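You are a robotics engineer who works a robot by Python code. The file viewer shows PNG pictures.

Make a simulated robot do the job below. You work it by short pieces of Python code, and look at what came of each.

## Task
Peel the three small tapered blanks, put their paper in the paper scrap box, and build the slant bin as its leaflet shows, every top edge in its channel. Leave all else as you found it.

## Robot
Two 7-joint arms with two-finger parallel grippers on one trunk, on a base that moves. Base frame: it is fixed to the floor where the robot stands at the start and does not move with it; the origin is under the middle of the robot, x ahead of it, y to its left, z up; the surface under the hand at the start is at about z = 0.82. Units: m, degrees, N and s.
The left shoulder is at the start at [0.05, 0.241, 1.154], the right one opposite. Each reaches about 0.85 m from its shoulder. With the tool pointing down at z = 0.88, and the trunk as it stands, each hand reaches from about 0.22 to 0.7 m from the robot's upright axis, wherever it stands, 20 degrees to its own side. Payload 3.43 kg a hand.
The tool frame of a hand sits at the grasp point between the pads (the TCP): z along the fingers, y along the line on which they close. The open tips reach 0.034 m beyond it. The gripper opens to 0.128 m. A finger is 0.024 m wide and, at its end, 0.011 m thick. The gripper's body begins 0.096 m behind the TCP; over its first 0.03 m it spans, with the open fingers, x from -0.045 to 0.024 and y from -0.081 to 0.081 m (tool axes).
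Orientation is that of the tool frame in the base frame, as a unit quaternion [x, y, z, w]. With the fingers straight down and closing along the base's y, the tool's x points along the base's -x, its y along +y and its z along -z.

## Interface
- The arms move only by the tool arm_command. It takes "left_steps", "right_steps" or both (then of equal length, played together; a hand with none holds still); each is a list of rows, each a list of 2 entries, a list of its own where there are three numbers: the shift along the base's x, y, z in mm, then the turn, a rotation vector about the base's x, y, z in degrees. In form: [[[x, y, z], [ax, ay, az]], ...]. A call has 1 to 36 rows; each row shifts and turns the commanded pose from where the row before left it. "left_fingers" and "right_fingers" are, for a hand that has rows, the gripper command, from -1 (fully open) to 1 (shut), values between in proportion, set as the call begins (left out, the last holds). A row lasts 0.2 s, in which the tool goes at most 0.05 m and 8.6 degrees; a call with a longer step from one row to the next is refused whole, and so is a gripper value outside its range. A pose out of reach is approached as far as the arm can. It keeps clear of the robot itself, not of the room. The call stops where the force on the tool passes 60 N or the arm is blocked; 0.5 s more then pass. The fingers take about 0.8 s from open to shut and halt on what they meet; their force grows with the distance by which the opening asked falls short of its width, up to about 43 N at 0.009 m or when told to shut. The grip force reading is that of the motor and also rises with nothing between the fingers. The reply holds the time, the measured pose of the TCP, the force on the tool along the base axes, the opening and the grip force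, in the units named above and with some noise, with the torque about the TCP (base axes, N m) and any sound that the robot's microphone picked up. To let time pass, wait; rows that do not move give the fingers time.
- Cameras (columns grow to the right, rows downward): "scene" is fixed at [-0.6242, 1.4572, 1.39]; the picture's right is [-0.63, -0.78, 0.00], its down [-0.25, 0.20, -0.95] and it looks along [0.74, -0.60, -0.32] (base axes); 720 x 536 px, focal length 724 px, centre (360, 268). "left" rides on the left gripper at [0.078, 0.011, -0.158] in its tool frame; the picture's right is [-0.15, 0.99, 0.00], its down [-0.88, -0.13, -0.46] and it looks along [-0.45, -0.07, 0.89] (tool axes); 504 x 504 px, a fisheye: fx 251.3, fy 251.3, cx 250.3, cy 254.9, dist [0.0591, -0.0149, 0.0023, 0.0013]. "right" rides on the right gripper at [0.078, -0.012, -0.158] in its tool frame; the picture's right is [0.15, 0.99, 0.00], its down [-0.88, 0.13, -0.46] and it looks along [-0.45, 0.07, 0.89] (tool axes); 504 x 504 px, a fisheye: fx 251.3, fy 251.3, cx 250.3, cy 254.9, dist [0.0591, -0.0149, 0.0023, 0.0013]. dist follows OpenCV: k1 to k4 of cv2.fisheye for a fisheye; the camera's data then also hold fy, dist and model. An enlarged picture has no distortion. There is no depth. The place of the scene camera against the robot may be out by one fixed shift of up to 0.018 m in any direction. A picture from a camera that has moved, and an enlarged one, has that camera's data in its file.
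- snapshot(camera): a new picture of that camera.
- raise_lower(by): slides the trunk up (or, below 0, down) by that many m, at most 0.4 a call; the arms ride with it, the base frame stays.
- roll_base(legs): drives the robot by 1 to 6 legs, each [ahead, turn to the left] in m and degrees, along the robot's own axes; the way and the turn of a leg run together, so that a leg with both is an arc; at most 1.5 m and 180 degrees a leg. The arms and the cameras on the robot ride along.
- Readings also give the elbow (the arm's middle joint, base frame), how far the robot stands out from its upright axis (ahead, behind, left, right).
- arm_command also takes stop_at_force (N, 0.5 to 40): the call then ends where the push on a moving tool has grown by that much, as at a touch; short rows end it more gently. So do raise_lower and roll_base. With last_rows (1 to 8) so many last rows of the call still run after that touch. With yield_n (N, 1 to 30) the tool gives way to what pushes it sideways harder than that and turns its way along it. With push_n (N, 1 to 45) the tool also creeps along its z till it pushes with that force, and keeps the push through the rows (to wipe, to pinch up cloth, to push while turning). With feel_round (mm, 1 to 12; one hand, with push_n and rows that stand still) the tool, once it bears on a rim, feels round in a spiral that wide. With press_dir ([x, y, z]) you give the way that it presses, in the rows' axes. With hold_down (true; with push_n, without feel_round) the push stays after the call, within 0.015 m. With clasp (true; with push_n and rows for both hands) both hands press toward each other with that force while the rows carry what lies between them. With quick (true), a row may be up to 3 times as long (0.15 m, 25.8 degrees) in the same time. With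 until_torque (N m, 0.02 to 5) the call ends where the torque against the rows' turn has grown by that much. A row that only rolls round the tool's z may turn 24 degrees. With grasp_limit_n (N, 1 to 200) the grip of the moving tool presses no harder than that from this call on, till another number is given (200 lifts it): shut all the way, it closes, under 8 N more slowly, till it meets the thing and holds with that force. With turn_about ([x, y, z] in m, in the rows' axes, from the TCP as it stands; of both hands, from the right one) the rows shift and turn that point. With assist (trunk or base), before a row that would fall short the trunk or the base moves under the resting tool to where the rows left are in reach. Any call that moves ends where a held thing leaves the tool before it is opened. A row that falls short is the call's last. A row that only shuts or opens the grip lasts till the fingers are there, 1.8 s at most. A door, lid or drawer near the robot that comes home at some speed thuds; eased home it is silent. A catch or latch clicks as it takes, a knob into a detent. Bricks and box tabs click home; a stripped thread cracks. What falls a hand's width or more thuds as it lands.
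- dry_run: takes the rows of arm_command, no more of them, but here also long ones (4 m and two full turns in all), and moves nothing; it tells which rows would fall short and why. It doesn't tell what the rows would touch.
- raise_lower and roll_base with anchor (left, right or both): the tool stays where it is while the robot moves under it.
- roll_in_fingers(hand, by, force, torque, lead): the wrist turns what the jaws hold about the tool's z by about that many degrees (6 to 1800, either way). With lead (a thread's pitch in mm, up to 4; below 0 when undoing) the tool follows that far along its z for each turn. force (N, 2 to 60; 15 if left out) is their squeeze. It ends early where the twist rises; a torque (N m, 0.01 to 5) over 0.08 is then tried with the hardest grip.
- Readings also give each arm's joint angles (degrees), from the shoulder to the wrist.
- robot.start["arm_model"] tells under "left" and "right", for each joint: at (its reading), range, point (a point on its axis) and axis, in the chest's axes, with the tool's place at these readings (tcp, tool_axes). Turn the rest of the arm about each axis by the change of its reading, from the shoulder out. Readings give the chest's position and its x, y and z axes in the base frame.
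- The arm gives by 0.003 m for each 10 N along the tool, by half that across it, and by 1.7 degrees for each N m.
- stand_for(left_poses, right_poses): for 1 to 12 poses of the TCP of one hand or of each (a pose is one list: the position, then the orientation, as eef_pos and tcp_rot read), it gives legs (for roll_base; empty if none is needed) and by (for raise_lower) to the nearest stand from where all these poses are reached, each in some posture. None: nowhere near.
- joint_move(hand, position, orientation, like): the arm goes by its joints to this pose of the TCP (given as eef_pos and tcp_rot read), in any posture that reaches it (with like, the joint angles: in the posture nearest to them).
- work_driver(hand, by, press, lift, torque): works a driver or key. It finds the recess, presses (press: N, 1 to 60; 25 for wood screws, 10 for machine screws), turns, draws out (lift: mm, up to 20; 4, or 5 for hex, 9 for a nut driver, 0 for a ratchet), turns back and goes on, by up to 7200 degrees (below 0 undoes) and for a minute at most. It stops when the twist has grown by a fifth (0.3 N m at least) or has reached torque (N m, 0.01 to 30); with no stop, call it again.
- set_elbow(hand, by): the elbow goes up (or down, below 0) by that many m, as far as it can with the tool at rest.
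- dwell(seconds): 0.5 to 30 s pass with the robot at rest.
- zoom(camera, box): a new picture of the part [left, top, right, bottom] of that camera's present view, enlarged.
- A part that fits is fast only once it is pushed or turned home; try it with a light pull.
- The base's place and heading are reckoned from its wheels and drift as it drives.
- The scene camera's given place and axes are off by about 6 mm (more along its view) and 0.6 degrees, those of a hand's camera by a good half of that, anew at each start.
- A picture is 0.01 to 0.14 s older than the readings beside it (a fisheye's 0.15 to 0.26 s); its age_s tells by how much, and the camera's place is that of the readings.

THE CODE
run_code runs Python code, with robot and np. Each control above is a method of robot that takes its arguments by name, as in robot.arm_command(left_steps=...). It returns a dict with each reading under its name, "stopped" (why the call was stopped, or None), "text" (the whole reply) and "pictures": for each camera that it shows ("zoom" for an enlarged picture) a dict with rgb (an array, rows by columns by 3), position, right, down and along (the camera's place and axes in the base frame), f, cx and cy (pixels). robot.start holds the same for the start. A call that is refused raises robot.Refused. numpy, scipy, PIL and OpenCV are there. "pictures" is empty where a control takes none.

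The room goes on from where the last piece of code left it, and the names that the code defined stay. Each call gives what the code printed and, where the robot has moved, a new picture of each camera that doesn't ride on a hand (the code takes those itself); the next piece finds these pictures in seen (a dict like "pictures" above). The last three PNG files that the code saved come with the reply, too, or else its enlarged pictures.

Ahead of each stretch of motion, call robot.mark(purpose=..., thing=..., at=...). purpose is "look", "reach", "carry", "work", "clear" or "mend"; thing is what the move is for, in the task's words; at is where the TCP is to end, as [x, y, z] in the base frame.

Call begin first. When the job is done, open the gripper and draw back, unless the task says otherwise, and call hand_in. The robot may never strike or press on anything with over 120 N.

Request:
begin()

```text
The code runs in /workdir/runs/start0.
clock: 0.0
left_eef_pos: [0.4248, 0.3678, 1.0724]
left_tcp_rot: [0.0, 1.0, 0.0, 0.0]
left_contact_force: [0.4, 0.5, 0.3]
left_wrist_torque: [0.01, 0.01, -0.02]
left_finger_gap: 0.128
left_gripper_force: 0.0
left_joint angles: [-25.4, 126.1, 31.8, 99.4, 121.9, -86.1, 26.1]
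left_elbow: [0.1473, 0.4849, 1.3178]
right_eef_pos: [0.4388, -0.0432, 1.0045]
right_tcp_rot: [0.0, 1.0, 0.0, 0.0]
right_contact_force: [-0.5, -0.7, 0.2]
right_wrist_torque: [0.01, -0.01, 0.0]
right_finger_gap: 0.1282
right_gripper_force: 0.1
right_joint angles: [94.7, 19.0, -80.1, 94.2, -84.6, 101.0, -103.9]
right_elbow: [0.3464, -0.3213, 1.1803]
trunk travel left (down, up): [-0.325, 0.076]
robot x, y, heading: [-0.0011, -0.0011, 0.1]
stands out: [0.483, 0.28, 0.559, 0.384]
chest position: [-0.0006, 0.0003, 1.1541]
chest axes: [[1.0, 0.0, 0.0], [0.0, 1.0, 0.0], [0.0, 0.0, 1.0]]
at 0 s; pictures: scene
```

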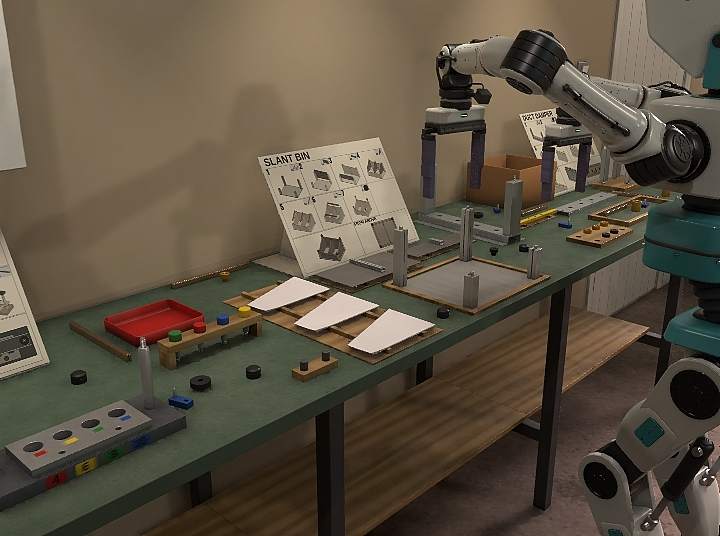

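```python
from PIL import Image
import numpy as np, os
print(robot.start.keys())
def sv(p,name):
    Image.fromarray(np.asarray(p['rgb']).astype(np.uint8)).save(name)
z=robot.zoom(camera='scene',box=[250,130,430,280]); print(z.keys()); print({k:(v.shape if k=='rgb' else v) for k,v in z['pictures']['zoom'].items()})
sv(z['pictures']['zoom'],'a.png')
z=robot.zoom(camera='scene',box=[215,250,455,380]);sv(z['pictures']['zoom'],'b.png')
z=robot.zoom(camera='scene',box=[370,160,570,330]);sv(z['pictures']['zoom'],'c.png')
print(robot.start['arm_model'])
```

```text
dict_keys(['stopped', 'text', 'clock', 'left_eef_pos', 'left_tcp_rot', 'left_contact_force', 'left_wrist_torque', 'left_finger_gap', 'left_gripper_force', 'left_joint angles', 'left_elbow', 'right_eef_pos', 'right_tcp_rot', 'right_contact_force', 'right_wrist_torque', 'right_finger_gap', 'right_gripper_force', 'right_joint angles', 'right_elbow', 'trunk travel left (down, up)', 'robot x, y, heading', 'stands out', 'chest position', 'chest axes', 'pictures', 'arm_model'])
dict_keys(['stopped', 'text', '3.57 times; it has an f, cx and cy of its own', 'pictures'])
{'position': array([-0.6242,  1.4572,  1.39  ]), 'right': array([-0.6303, -0.7764,  0.    ]), 'down': array([-0.2495,  0.2026, -0.9469]), 'along': array([ 0.7352, -0.5968, -0.3214]), 'f': 2587.8, 'cx': 431.5, 'cy': 493.1, 'age_s': 0.035, 'rgb': (536, 720, 3)}
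{'left': {'at': [-25.4, 126.08, 31.8, 99.38, 121.94, -86.15, 26.06], 'range': [[-66.0, 170.0], [-23.0, 147.0], [-147.0, 147.0], [2.0, 144.0], [-164.0, 164.0], [-115.0, 115.0], [-172.0, 172.0]], 'point': [[0.05, 0.1767, 0.0], [0.05, 0.2411, 0.0], [0.0735, 0.3163, 0.0495], [0.1473, 0.4855, 0.1653], [0.2415, 0.4584, 0.1694], [0.4244, 0.3691, 0.1558], [0.4244, 0.3691, 0.1008]], 'axis': [[0.0, -1.0, 0.0], [0.9033, 0.0, -0.429], [-0.2526, -0.8082, -0.5319], [0.1812, 0.5005, -0.8466], [-0.8966, 0.4378, 0.0669], [-0.4388, -0.8986, -0.0002], [-0.0004, -0.0001, 1.0]], 'slides': [False, False, False, False, False, False, False], 'tcp': [0.4245, 0.3691, -0.0802], 'tool_axes': [[-1.0, -0.0005, -0.0004], [-0.0005, 1.0, 0.0001], [0.0004, 0.0001, -1.0]]}, 'right': {'at': [94.71, 19.03, -80.13, 94.2, -84.63, 101.01, -103.93], 'range': [[-66.0, 170.0], [-23.0, 147.0], [-147.0, 147.0], [2.0, 144.0], [-164.0, 164.0], [-115.0, 115.0], [-172.0, 172.0]], 'point': [[0.05, -0.1768, 0.0], [0.05, -0.2412, 0.0], [0.1376, -0.2715, 0.0072], [0.3482, -0.3236, 0.028], [0.3901, -0.2373, 0.0482], [0.4383, -0.0429, 0.0872], [0.4383, -0.0429, 0.0322]], 'axis': [[0.0, -1.0, 0.0], [0.0821, 0.0, -0.9966], [0.9421, -0.3261, 0.0777], [-0.1366, -0.1621, 0.9773], [0.2363, 0.9527, 0.191], [-0.9706, 0.2408, 0.0], [0.0, 0.0, -1.0]], 'slides': [False, False, False, False, False, False, False], 'tcp': [0.4383, -0.0429, -0.1488], 'tool_axes': [[-1.0, 0.0, 0.0], [0.0, 1.0, 0.0], [0.0, 0.0, -1.0]]}}
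at 0 s; pictures: a.png, b.png, c.png
```

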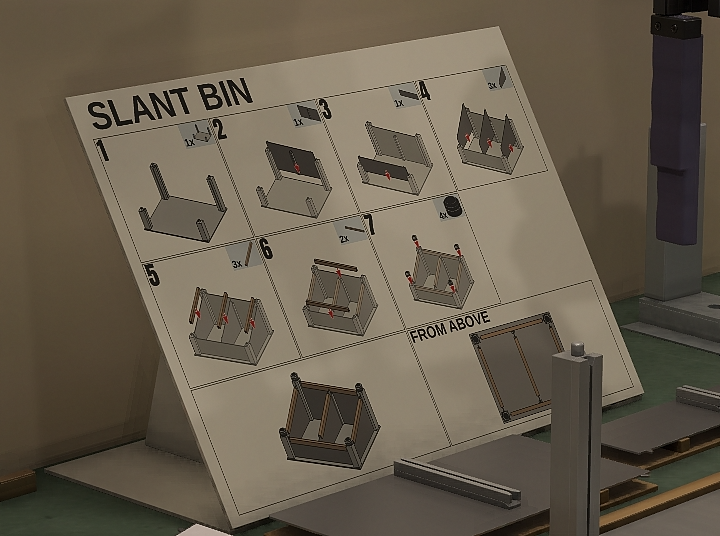

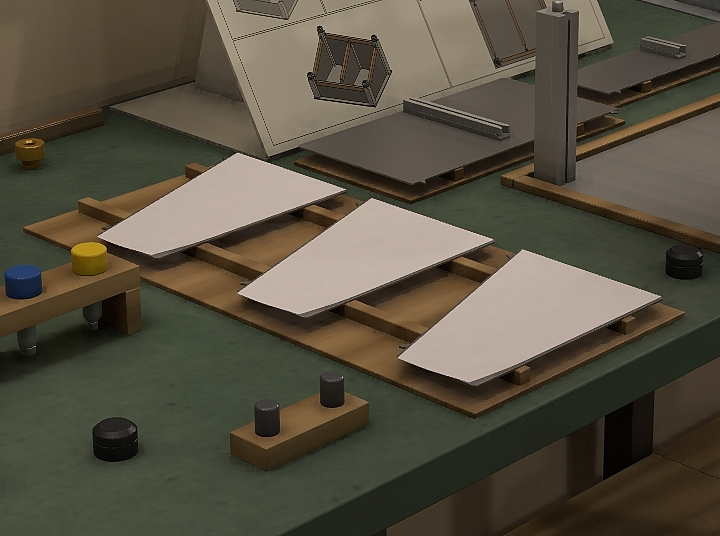

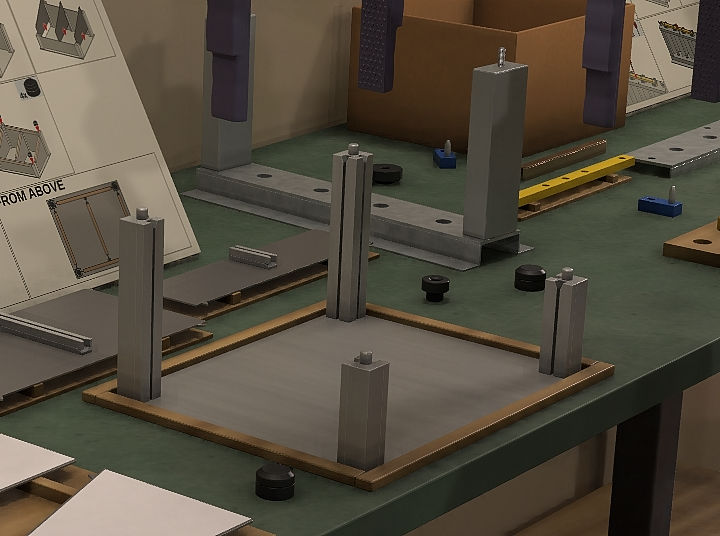

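```python
z=robot.zoom(camera='scene',box=[268,152,338,204]);sv(z['pictures']['zoom'],'a.png')
z=robot.zoom(camera='scene',box=[328,142,398,194]);sv(z['pictures']['zoom'],'b.png')
z=robot.zoom(camera='scene',box=[282,178,382,238]);sv(z['pictures']['zoom'],'c.png')
```

```text
at 0 s; pictures: a.png, b.png, c.png
```

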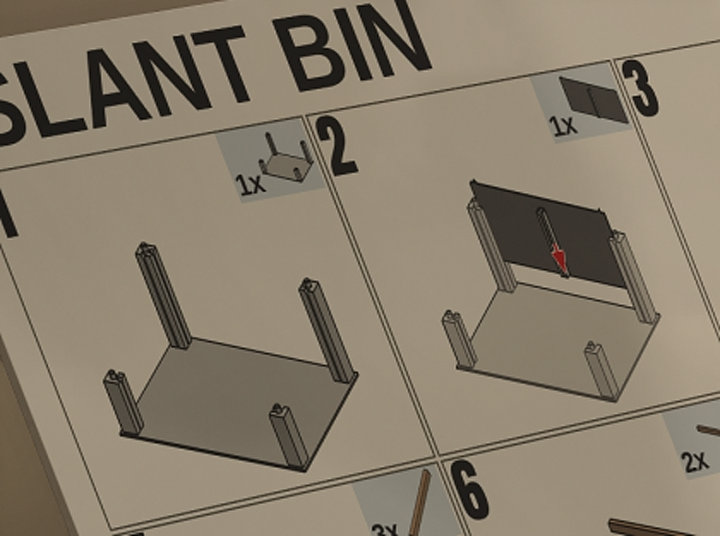

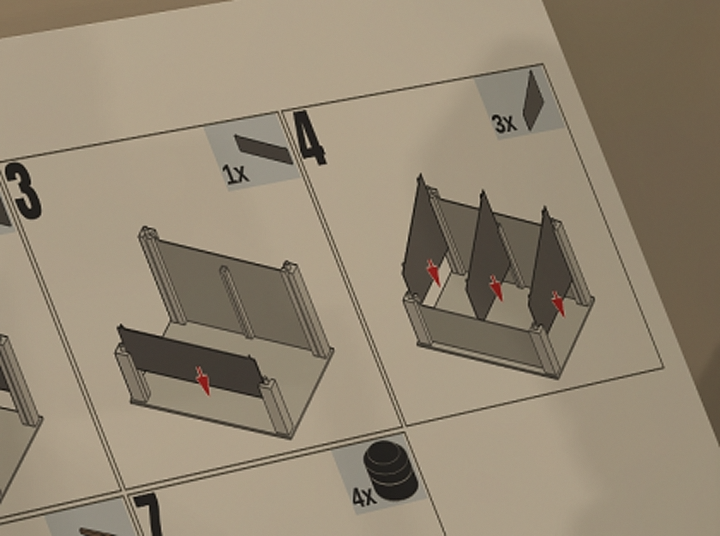

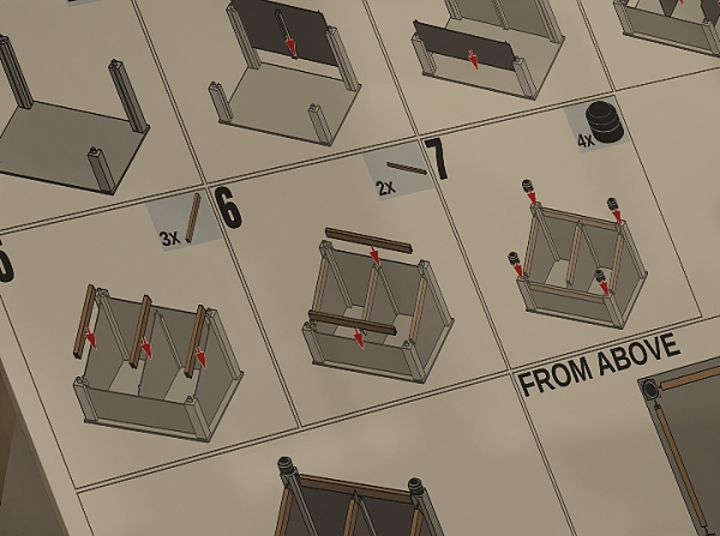

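```python
L0=robot.snapshot(camera='left')['pictures']['left'];R0=robot.snapshot(camera='right')['pictures']['right']
sv(L0,'a.png');sv(R0,'b.png')
print({k:(v.shape if k=='rgb' else v) for k,v in L0.items()})
z=robot.zoom(camera='scene',box=[300,205,410,275]);sv(z['pictures']['zoom'],'c.png')
```

```text
{'position': array([0.3482, 0.3795, 1.2314]), 'right': array([1.458e-01, 9.893e-01, 1.000e-04]), 'down': array([ 0.8798, -0.1297,  0.4571]), 'along': array([ 0.4523, -0.0665, -0.8894]), 'f': 251.3, 'cx': 250.3, 'cy': 254.9, 'fy': 251.3, 'dist': array([ 0.0591, -0.0149,  0.0023,  0.0013]), 'model': 'fisheye', 'age_s': 0.219, 'rgb': (504, 504, 3)}
at 0 s; pictures: a.png, b.png, c.png
```

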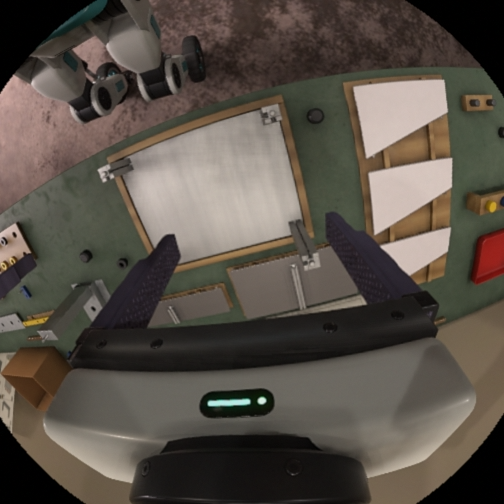

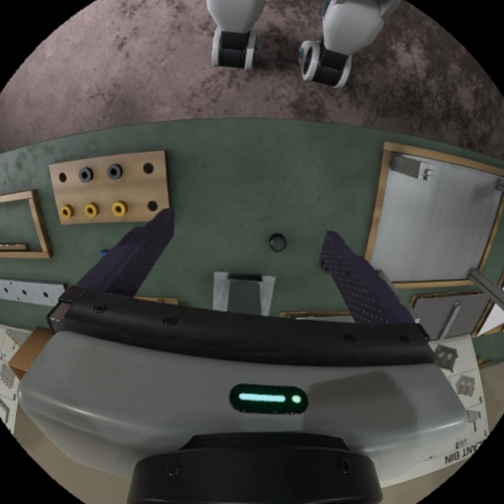

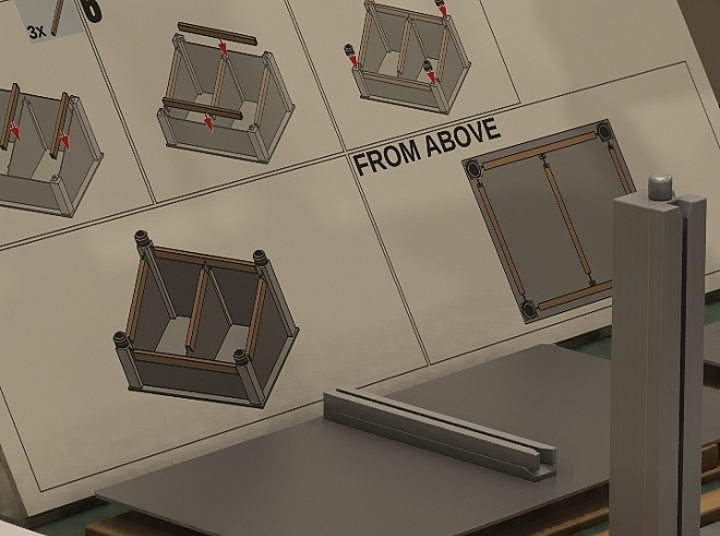

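```python
z=robot.zoom(camera='scene',box=[455,140,675,300]);sv(z['pictures']['zoom'],'a.png')
z=robot.zoom(camera='scene',box=[50,255,290,425]);sv(z['pictures']['zoom'],'b.png')
z=robot.zoom(camera='scene',box=[560,160,690,255]);sv(z['pictures']['zoom'],'c.png')
```

```text
at 0 s; pictures: a.png, b.png, c.png
```

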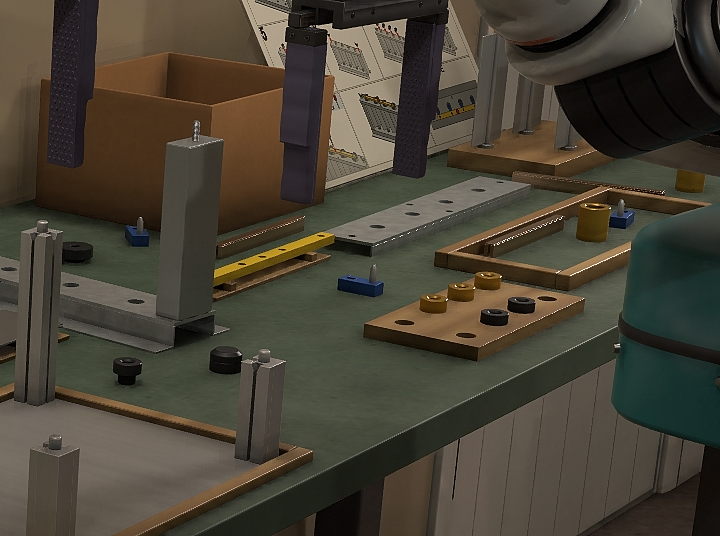

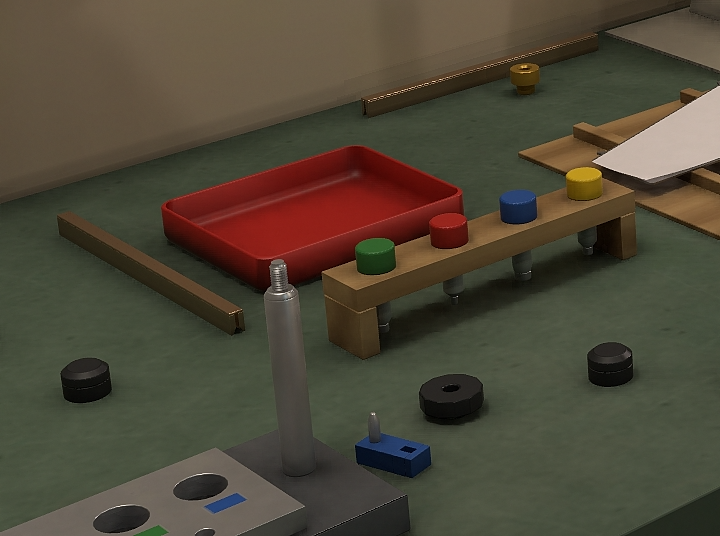

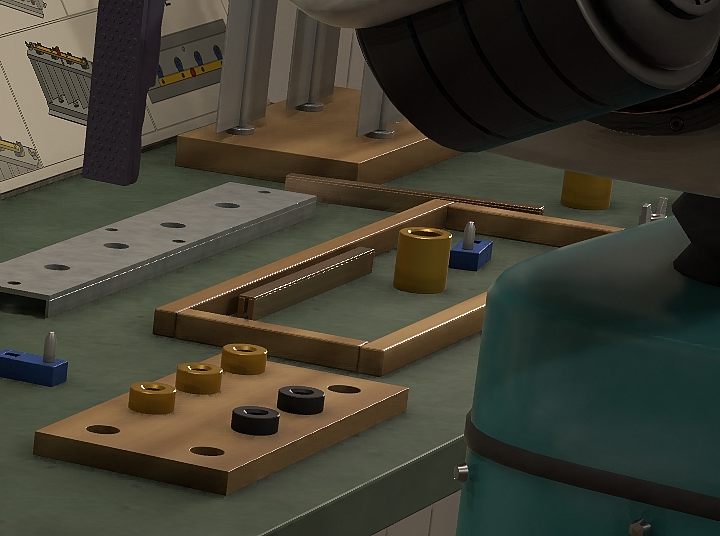

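```python
import cv2
from scipy.spatial.transform import Rotation as Rot
np.set_printoptions(precision=4,suppress=True,linewidth=160)
def ray(p,u,v):
    if p.get('model')=='fisheye':
        K=np.array([[p['f'],0,p['cx']],[0,p.get('fy',p['f']),p['cy']],[0,0,1.]])
        x=(u-p['cx'])/p['f'];y=(v-p['cy'])/p.get('fy',p['f'])
        td=np.hypot(x,y);k=p['dist'];t=td
        for _ in range(20):
            f=t*(1+k[0]*t**2+k[1]*t**4+k[2]*t**6+k[3]*t**8)-td
            t-=f/(1+3*k[0]*t**2+5*k[1]*t**4+7*k[2]*t**6+9*k[3]*t**8)
        s=np.sin(t)/td if td>1e-9 else 1
        d=np.array([x*s,y*s,np.cos(t)])
    else:
        d=np.array([(u-p['cx'])/p['f'],(v-p['cy'])/p['f'],1.])
    w=d[0]*np.array(p['right'])+d[1]*np.array(p['down'])+d[2]*np.array(p['along'])
    return np.array(p['position'],float),w/np.linalg.norm(w)
def onz(p,u,v,z):
    o,d=ray(p,u,v);return o+d*(z-o[2])/d[2]
def proj(p,X):
    X=np.atleast_2d(X)-np.array(p['position'])
    x=X@np.array(p['right']);y=X@np.array(p['down']);z=X@np.array(p['along'])
    if p.get('model')=='fisheye':
        r=np.hypot(x,y);t=np.arctan2(r,z);k=p['dist']
        td=t*(1+k[0]*t**2+k[1]*t**4+k[2]*t**6+k[3]*t**8)
        s=td/np.maximum(r,1e-12)
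        return np.stack([p['cx']+p['f']*x*s,p['cy']+p.get('fy',p['f'])*y*s],1)
    return np.stack([p['cx']+p['f']*x/z,p['cy']+p['f']*y/z],1)
def tri(*obs):
    A=np.zeros((3,3));b=np.zeros(3);rs=[]
    for p,u,v in obs:
        o,d=ray(p,u,v);M=np.eye(3)-np.outer(d,d);A+=M;b+=M@o;rs.append((o,M))
    X=np.linalg.solve(A,b)
    return X,np.array([np.linalg.norm(M@(X-o)) for o,M in rs])
def ortho(p,x0,x1,y0,y1,z,ppm=2000,name=None,grid=0.05):
    # top view, up = +x, left = +y
    H=int((x1-x0)*ppm);W=int((y1-y0)*ppm)
    xs=x1-(np.arange(H)+.5)/ppm;ys=y1-(np.arange(W)+.5)/ppm
    X,Y=np.meshgrid(xs,ys,indexing='ij')
    uv=proj(p,np.stack([X.ravel(),Y.ravel(),np.full(X.size,z)],1)).astype(np.float32)
    im=cv2.remap(np.ascontiguousarray(p['rgb']).astype(np.uint8),uv[:,0].reshape(H,W),uv[:,1].reshape(H,W),cv2.INTER_CUBIC)
    if grid:
        for x in np.arange(np.ceil(x0/grid)*grid,x1,grid):
            r=int((x1-x)*ppm);cv2.line(im,(0,r),(8,r),(255,255,0),1);cv2.putText(im,'%.2f'%x,(10,r+4),0,0.38,(255,255,0),1)
        for y in np.arange(np.ceil(y0/grid)*grid,y1,grid):
            c=int((y1-y)*ppm);cv2.line(im,(c,0),(c,8),(255,255,0),1);cv2.putText(im,'%.2f'%y,(c-14,20),0,0.38,(255,255,0),1)
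    if name: Image.fromarray(im).save(name)
    return im
S0=robot.start['pictures']['scene']
for n,(u,v) in dict(cap1=(443,316),cap2=(523,252),cap3=(253,376),cap4=(78,381),ch1a=(171,289),ch1b=(250,268),ch2a=(70,329),ch2b=(130,361),edge1=(200,470),edge2=(560,277),wall1=(50,320),wall2=(270,255),box=(505,208)).items():
    print(n,onz(S0,u,v,0.82))
ortho(L0,0.15,0.9,-0.2,1.0,0.82,ppm=900,name='a.png')
ortho(R0,0.15,0.9,-0.7,0.5,0.82,ppm=900,name='b.png')
Sz=robot.snapshot(camera='scene')['pictures']['scene']
ortho(Sz,0.15,0.95,-0.8,1.4,0.82,ppm=600,name='c.png',grid=0.1);
```

```text
cap1 [0.3349 0.4596 0.82  ]
cap2 [ 0.5118 -0.0149  0.82  ]
cap3 [0.3506 0.9004 0.82  ]
cap4 [0.5199 1.1378 0.82  ]
ch1a [0.834  0.8228 0.82  ]
ch1b [0.8495 0.6079 0.82  ]
ch2a [0.7492 1.0752 0.82  ]
ch2b [0.5381 1.0401 0.82  ]
edge1 [0.1593 1.0982 0.82  ]
edge2 [0.3305 0.0736 0.82  ]
wall1 [0.8207 1.0914 0.82  ]
wall2 [0.9075 0.5135 0.82  ]
box [ 0.8531 -0.3471  0.82  ]
at 0 s; pictures: a.png, b.png, c.png
```

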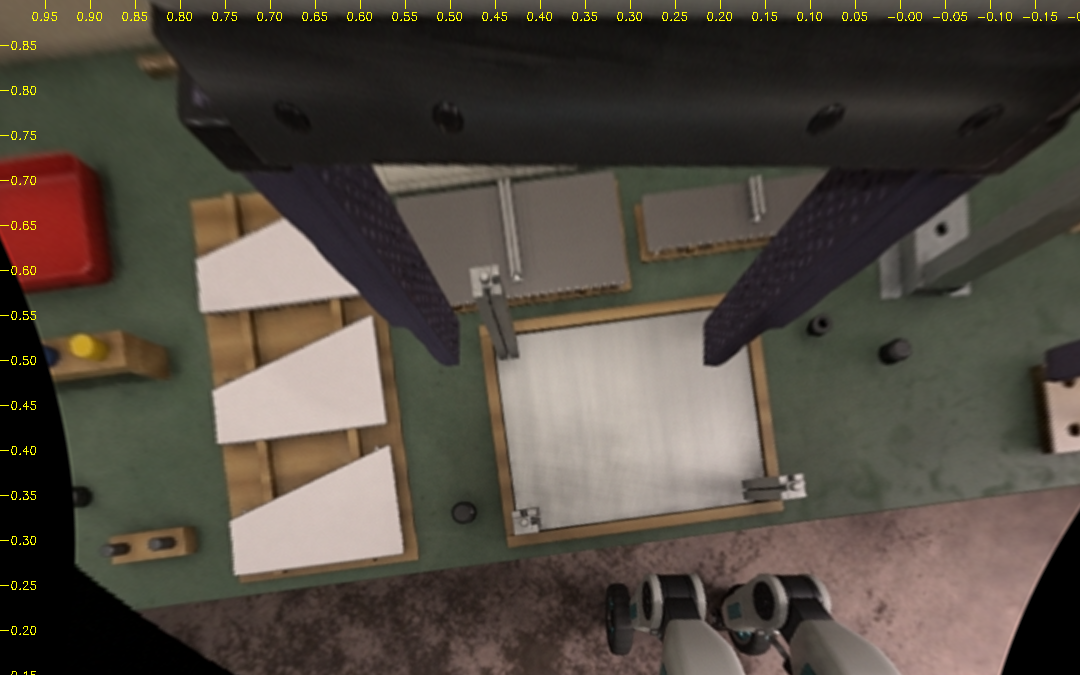

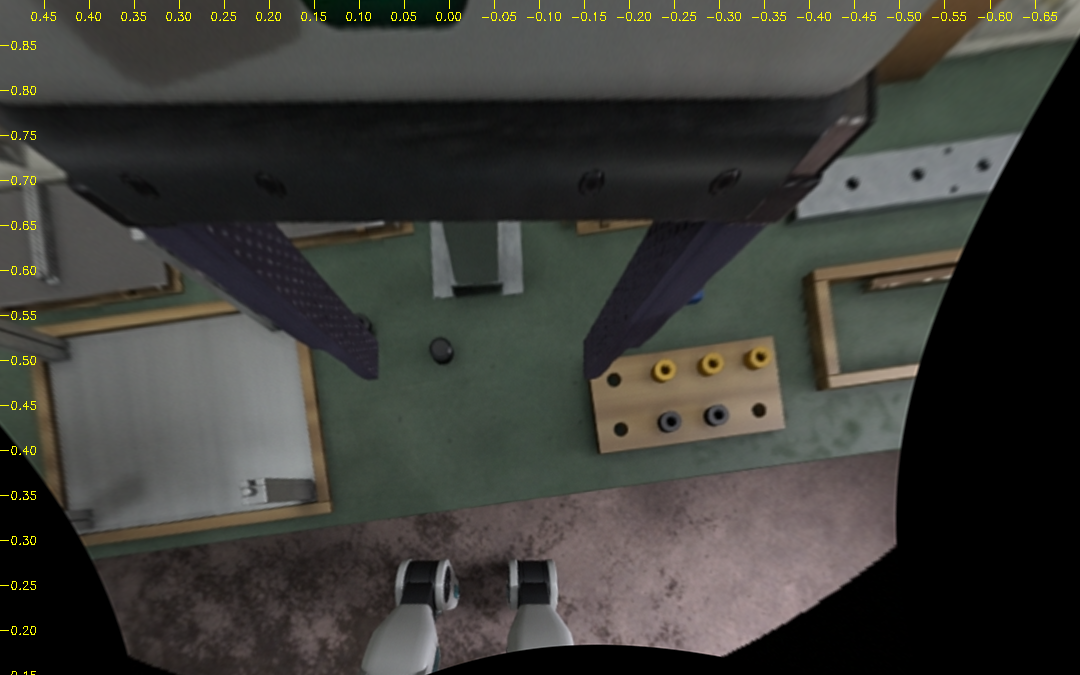

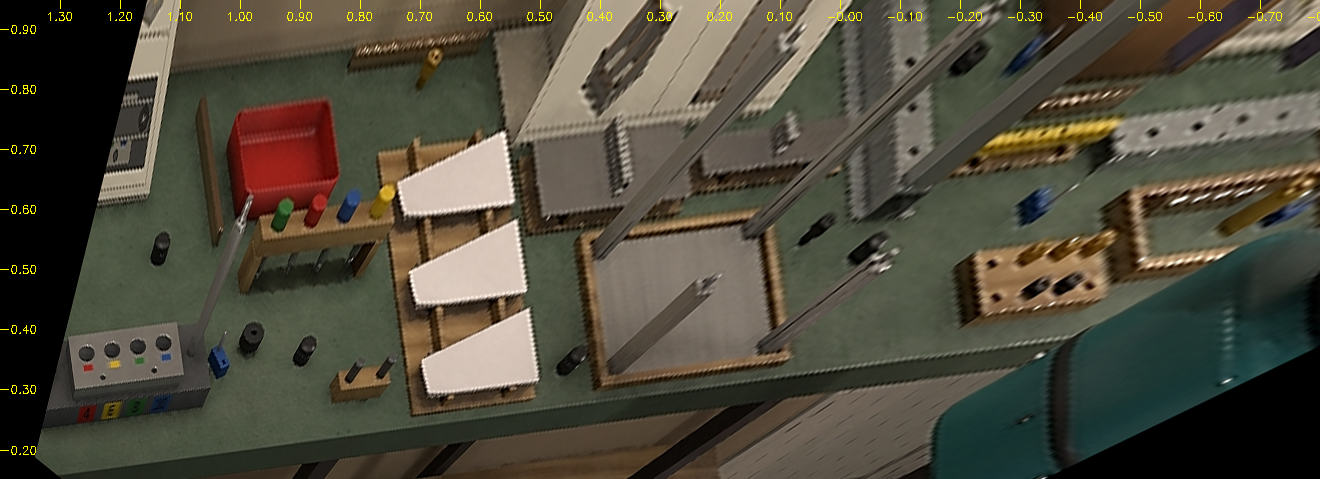

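```python
def zm(cam,box,name=None):
    p=robot.zoom(camera=cam,box=[int(b) for b in box])['pictures']['zoom']
    if name: sv(p,name)
    return p
ZL1=zm('left',[340,65,460,185],'a.png')
ZL2=zm('left',[350,145,470,265],'b.png')
ZL3=zm('left',[220,210,360,330],'c.png')
print({k:(v.shape if k=='rgb' else v) for k,v in ZL1.items()})
```

```text
{'position': array([0.3482, 0.3795, 1.2314]), 'right': array([0.1458, 0.9893, 0.0001]), 'down': array([ 0.8798, -0.1297,  0.4571]), 'along': array([ 0.4523, -0.0665, -0.8894]), 'f': 519.3, 'cx': -196.7, 'cy': 645.6, 'age_s': 0.219, 'rgb': (504, 504, 3)}
at 0 s; pictures: a.png, b.png, c.png
```

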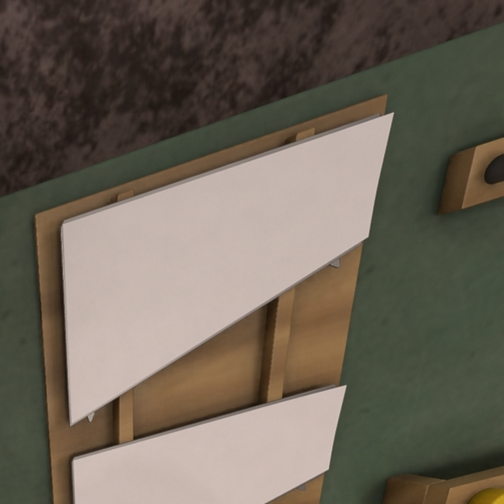

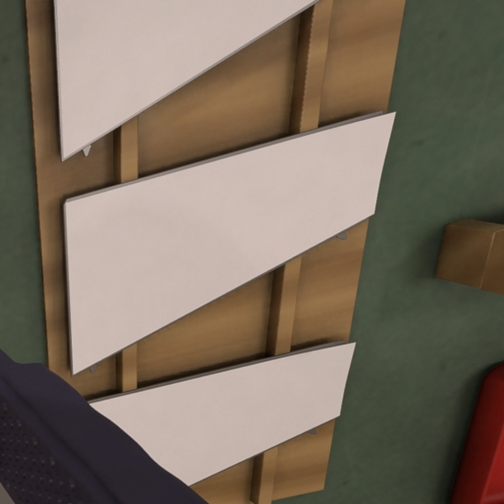

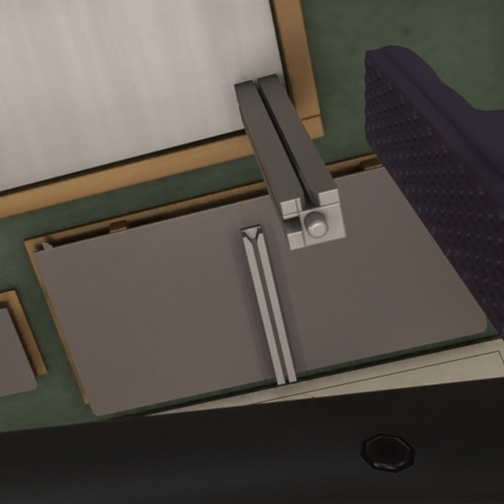

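```python
ZS1=zm('scene',[340,300,440,365],'a.png')
ZS2=zm('scene',[288,285,388,345],'b.png')
ZS3=zm('scene',[240,268,340,325],'c.png')
```

```text
at 0 s; pictures: a.png, b.png, c.png
```

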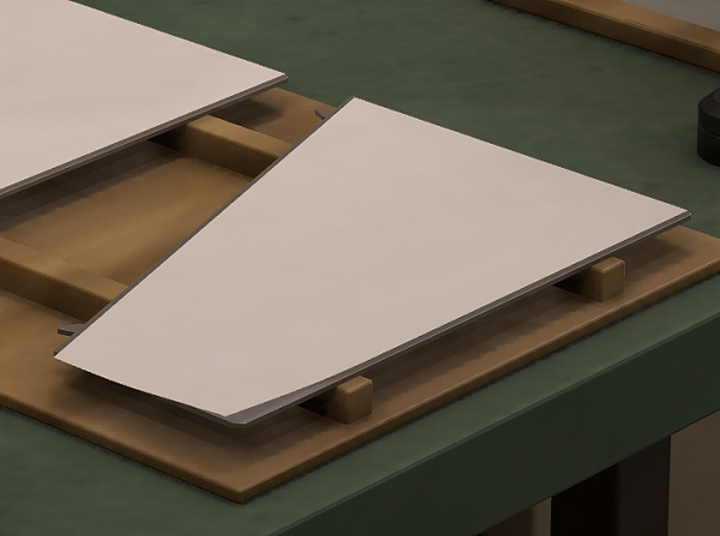

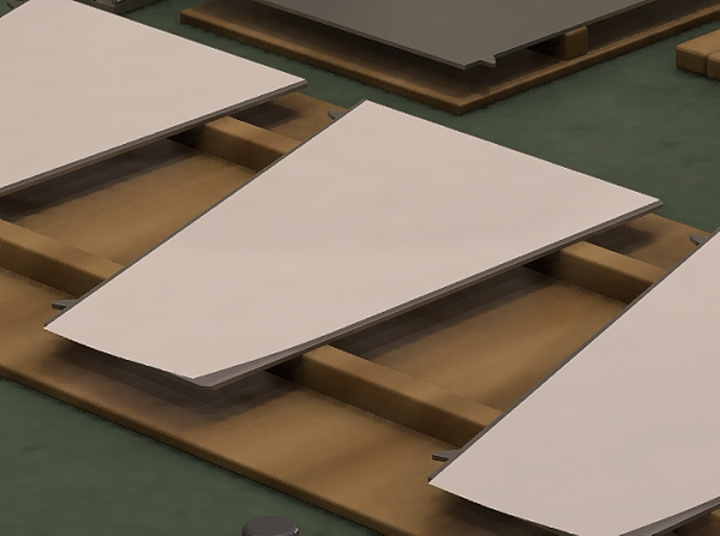

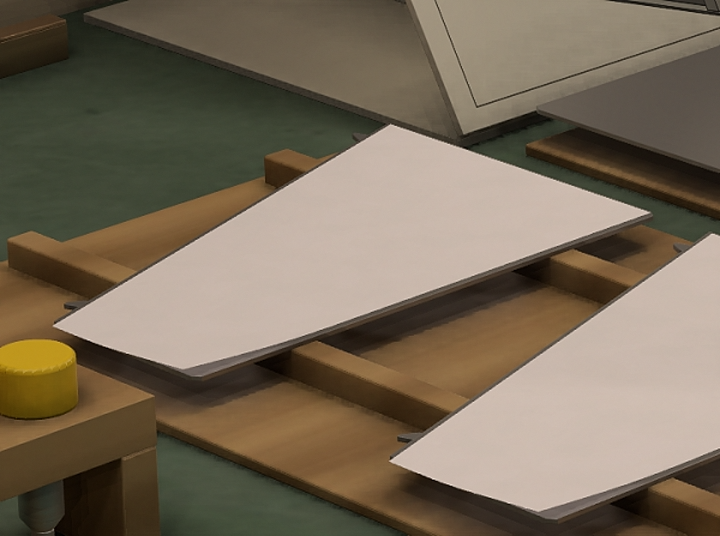

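```python
ZS4=zm('scene',[343,334,387,367],'a.png')
ZL4=zm('left',[415,70,460,115],'b.png')
ZL5=zm('left',[425,148,470,193],'c.png')
print(ZS4['f'],ZL4['f'],ZL4['rgb'].shape)
```

```text
11587.3 1021.4 (504, 504, 3)
at 0 s; pictures: a.png, b.png, c.png
```

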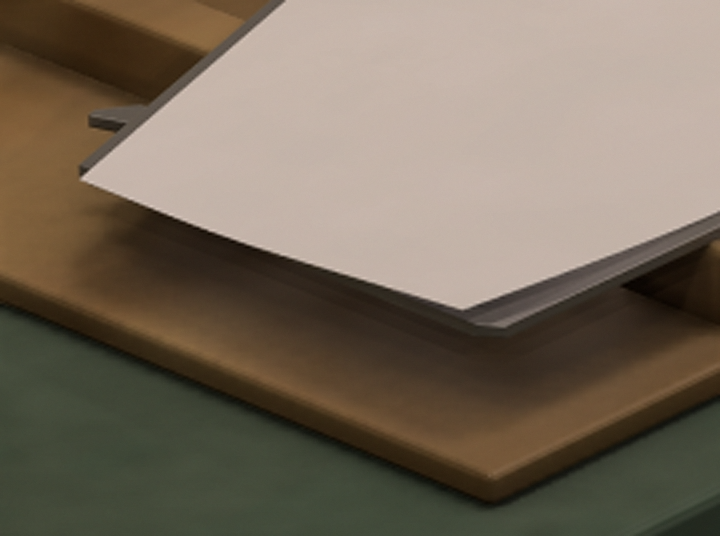

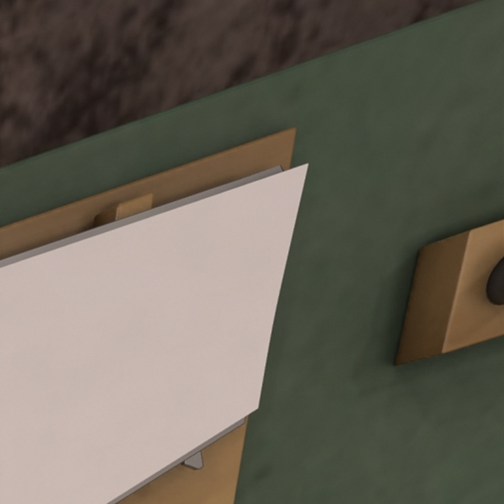

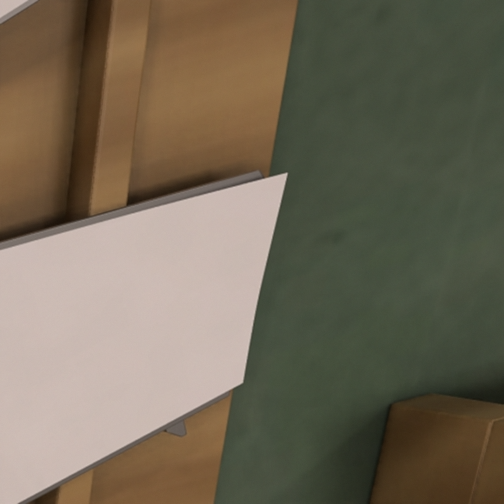

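```python
ZL6=zm('left',[250,92,298,140],'a.png')
ZL7=zm('left',[92,148,140,196],'b.png')
ZL8=zm('left',[280,222,332,274],'c.png')
```

```text
at 0 s; pictures: a.png, b.png, c.png
```

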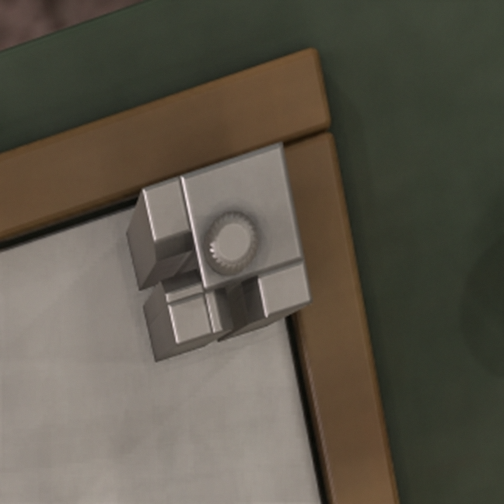

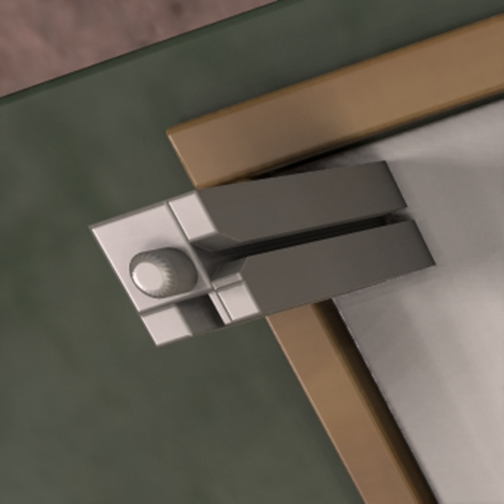

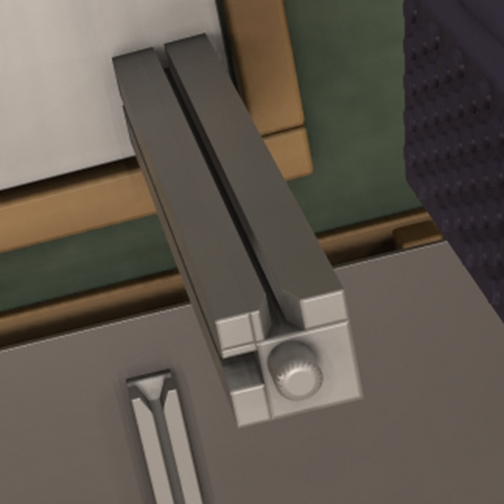

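```python
ZS6=zm('scene',[435,262,515,322],'a.png')
ZS7=zm('scene',[495,232,565,284],'b.png')
ZS8=zm('scene',[355,218,455,293],'c.png')
```

```text
at 0 s; pictures: a.png, b.png, c.png
```

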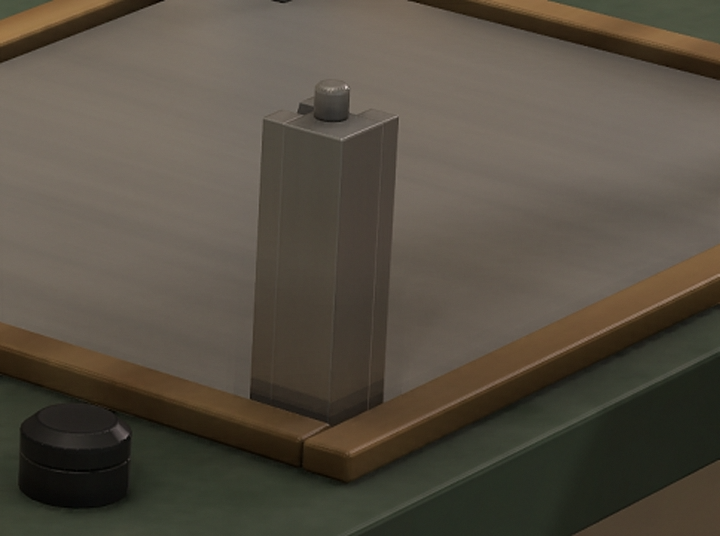

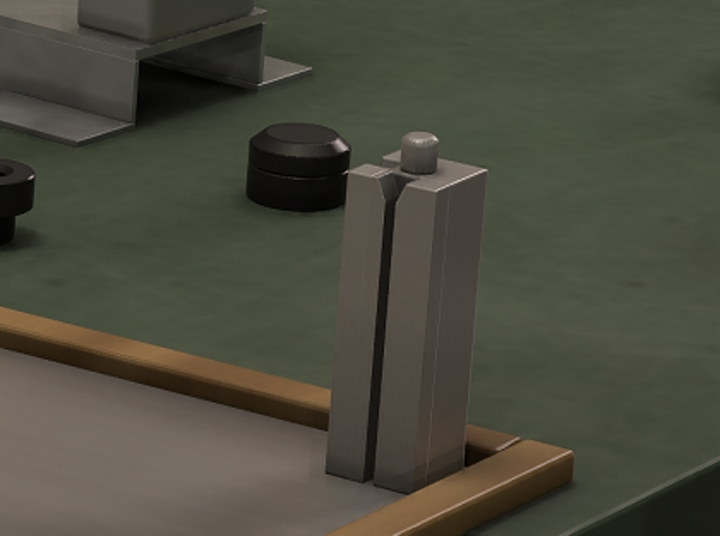

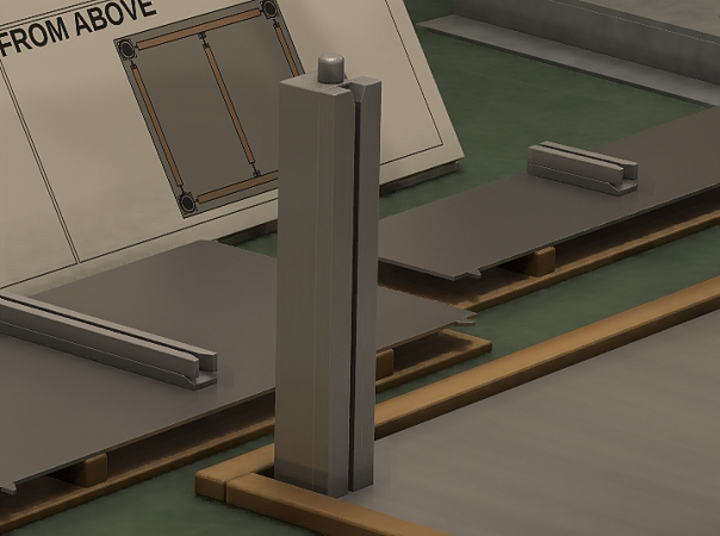

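```python
ZR1=zm('right',[378,135,442,199],'a.png')
ZR2=zm('right',[400,250,500,350],'b.png')
ZS9=zm('scene',[410,198,510,273],'c.png')
```

```text
at 0 s; pictures: a.png, b.png, c.png
```

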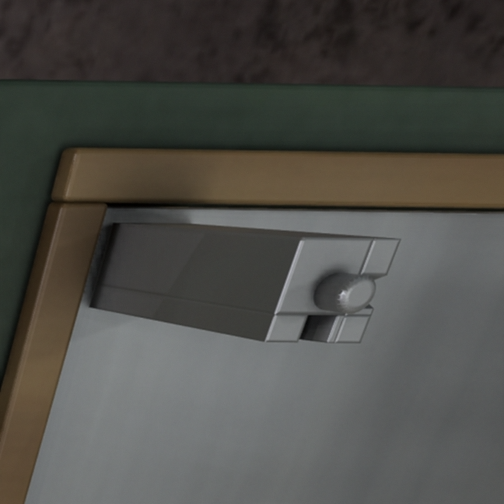

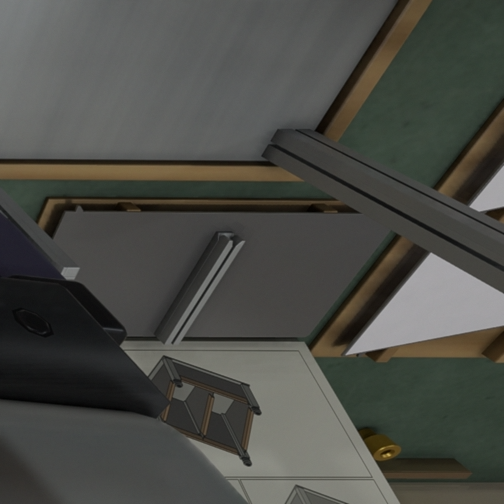

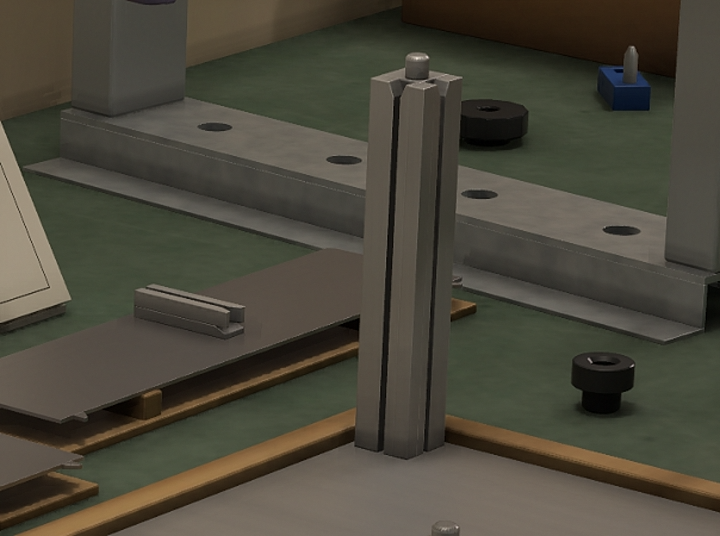

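```python
from scipy.optimize import least_squares
for p in [S0,Sz,ZS1,ZS2,ZS3,ZS4,ZS6,ZS7,ZS8,ZS9]: p['cam']='scene'
for p in [L0,ZL1,ZL2,ZL3,ZL4,ZL5,ZL6,ZL7,ZL8]: p['cam']='left'
for p in [R0,ZR1,ZR2]: p['cam']='right'
CAL={'scene':np.zeros(6),'left':np.zeros(6),'right':np.zeros(6)}
def cor(p,cal=None):
    c=(cal or CAL)[p['cam']]
    M=np.stack([p['right'],p['down'],p['along']],1).astype(float)
    U,_,Vt=np.linalg.svd(M);M=U@Vt
    q=dict(p);q['position']=np.array(p['position'])+M@c[:3]
    M2=M@Rot.from_rotvec(c[3:]).as_matrix()
    q['right'],q['down'],q['along']=M2.T
    return q
OBS={
'studFL':[(ZL6,231,242),(ZS6,332,84)],
'studFR':[(ZL7,146,272),(ZS7,420,137),(ZR1,359,292)],
'studBL':[(ZL8,297,378),(ZS8,331,59)],
'FL_o':[(ZL6,282,143),(ZS6,343,139)],'FL_r':[(ZL6,143,188),(ZS6,398,117)],'FL_b':[(ZL6,311,302),(ZS6,263,120)],
'FR_o':[(ZL7,91,228),(ZS7,487,169),(ZR1,301,238)],'FR_l':[(ZL7,197,190),(ZS7,437,192),(ZR1,400,239)],
'FR_i':[(ZL7,258,312),(ZS7,349,174),(ZR1,360,343)],'FR_b':[(ZL7,157,346),(ZR1,266,341)],
'FR_l0':[(ZL7,386,161),(ZS7,417,494)],'FR_i0':[(ZL7,435,265),(ZS7,325,473)],
'BL_f':[(ZL8,343,289),(ZS8,338,94)],'BL_o':[(ZL8,362,398),(ZS8,280,81)],'BL_i':[(ZL8,216,319),(ZS8,381,81)],
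'BL_i0':[(ZL8,113,58),(ZS8,373,484)],'BL_f0':[(ZL8,207,35),(ZS8,329,499)],
'frFL':[(ZL6,314,52),(ZS6,349,456)],'frFR':[(ZL7,169,132),(ZS7,571,452),(ZR1,72,151)],
'p1a':[(ZL4,308,163),(ZS4,465,309)],'p1b':[(ZL4,258,408),(ZS4,80,179)],'p1c':[(ZL1,70,425),(ZS1,353,98)],'p1d':[(ZL1,62,225),(ZS1,686,210)],
'p2a':[(ZL5,288,172),(ZS2,190,378)],'p2b':[(ZL5,243,383),(ZS2,44,329)],'p2c':[(ZL2,73,375),(ZS2,366,100)],'p2d':[(ZL2,65,203),(ZS2,658,199)],
'p3a':[(ZL2,355,342),(ZS3,184,369)],'p3b':[(ZL2,340,415),(ZS3,53,326)],
'board':[(ZL4,295,129),(ZS4,492,478)],
'b1a':[(ZL4,279,166),(ZS4,508,327)],
'ear1':[(ZL4,201,468),(ZS4,89,120)],
}
def BA(OBS,extra=None,verbose=True):
    names=list(OBS);X0=np.array([tri(*[(cor(p),u,v) for p,u,v in OBS[n]])[0] for n in names])
    def res(x):
        cal={'scene':x[:6],'left':x[6:12],'right':x[12:18]};X=x[18:].reshape(-1,3);r=[]
        cache={}
        for n,P in zip(names,X):
            for p,u,v in OBS[n]:
                if id(p) not in cache: cache[id(p)]=cor(p,cal)
                o,d=ray(cache[id(p)],u,v);w=P-o;e=w-d*(w@d)
                r.extend(e/0.0004)
        r.extend(x[:3]/0.012);r.extend(x[3:6]/0.008)
        for k in (6,12): r.extend(x[k:k+3]/0.0025);r.extend(x[k+3:k+6]/0.005)
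        if extra: r.extend(extra(dict(zip(names,X))))
        return np.array(r)
    s=least_squares(res,np.r_[CAL['scene'],CAL['left'],CAL['right'],X0.ravel()],loss='soft_l1',x_scale=0.001)
    CAL.update(scene=s.x[:6],left=s.x[6:12],right=s.x[12:18])
    P=dict(zip(names,s.x[18:].reshape(-1,3)))
    if verbose:
        for n in names: print(n,P[n],tri(*[(cor(p),u,v) for p,u,v in OBS[n]])[1]*1000)
        print(CAL)
    return P
def ex(P):
    r=[]
    for g in (['p1b','p1c','p1d','p2b','p2c','p2d','p3b'],['FL_o','FL_r','FL_b','FR_o','FR_l','FR_i','FR_b'],['FR_l0','FR_i0','BL_i0','BL_f0'],['frFL','frFR']):
        z=np.array([P[n][2] for n in g]);r.extend((z-z.mean())/0.0003)
    for a,b in (('FR_l','FR_l0'),('FR_i','FR_i0'),('BL_i','BL_i0'),('BL_f','BL_f0')): r.extend((P[a]-P[b])[:2]/0.0003)
    return r
P=BA(OBS,ex)
```

```text
studFL [0.3238 0.4099 0.8993] [0.1476 0.1476]
studFR [0.3565 0.1619 0.8994] [0.3892 0.5496 0.2047]
studBL [0.512  0.4353 0.9583] [0.155 0.155]
FL_o [0.3114 0.4195 0.8915] [0.0521 0.0521]
FL_r [0.3142 0.3979 0.8914] [0.0743 0.0743]
FL_b [0.3329 0.4224 0.8912] [0.0929 0.0929]
FR_o [0.3478 0.1498 0.8915] [0.2256 0.1873 0.0578]
FR_l [0.3446 0.1713 0.8914] [0.1501 0.2131 0.1167]
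FR_i [0.3662 0.1742 0.8914] [0.4226 0.4129 0.2605]
FR_b [0.369  0.1528 0.8915] [0.1048 0.1048]
FR_l0 [0.3445 0.1713 0.821 ] [0.6807 0.6807]
FR_i0 [0.3662 0.1742 0.8209] [0.1008 0.1008]
BL_f [0.4994 0.4445 0.9518] [0.321 0.321]
BL_o [0.5215 0.4476 0.9515] [0.0194 0.0194]
BL_i [0.5024 0.4234 0.9514] [0.0226 0.0226]
BL_i0 [0.5024 0.4234 0.8209] [0.1734 0.1734]
BL_f0 [0.4995 0.4446 0.8212] [0.3775 0.3775]
frFL [0.2917 0.4341 0.8245] [0.1239 0.1239]
frFR [0.3331 0.1299 0.8246] [0.4288 0.3571 0.3316]
p1a [0.2616 0.7273 0.8351] [0.115 0.115]
p1b [0.3192 0.7353 0.8321] [0.0761 0.0761]
p1c [0.4029 0.563  0.8318] [0.1127 0.1127]
p1d [0.2862 0.5478 0.832 ] [0.19 0.19]
p2a [0.4037 0.7469 0.8349] [0.4005 0.4005]
p2b [0.4609 0.7543 0.832 ] [0.1228 0.1228]
p2c [0.5441 0.5826 0.832 ] [0.0043 0.0043]
p2d [0.428 0.567 0.832] [0.3147 0.3147]
p3a [0.5453 0.7653 0.8346] [0.2167 0.2167]
p3b [0.6025 0.7734 0.832 ] [0.0265 0.0265]
board [0.2502 0.733  0.821 ] [0.1794 0.1794]
b1a [0.2604 0.7221 0.8318] [0.0736 0.0736]
ear1 [0.3328 0.7233 0.8312] [0.1466 0.1466]
{'scene': array([-0.0099,  0.0085,  0.0079, -0.0003, -0.0013,  0.0001]), 'left': array([-0.0004, -0.0001, -0.0034, -0.0001, -0.0011, -0.0036]), 'right': array([ 0.    , -0.    ,  0.002 ,  0.0011, -0.0002,  0.0019])}
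at 0 s; pictures: none, as the robot has not moved
```

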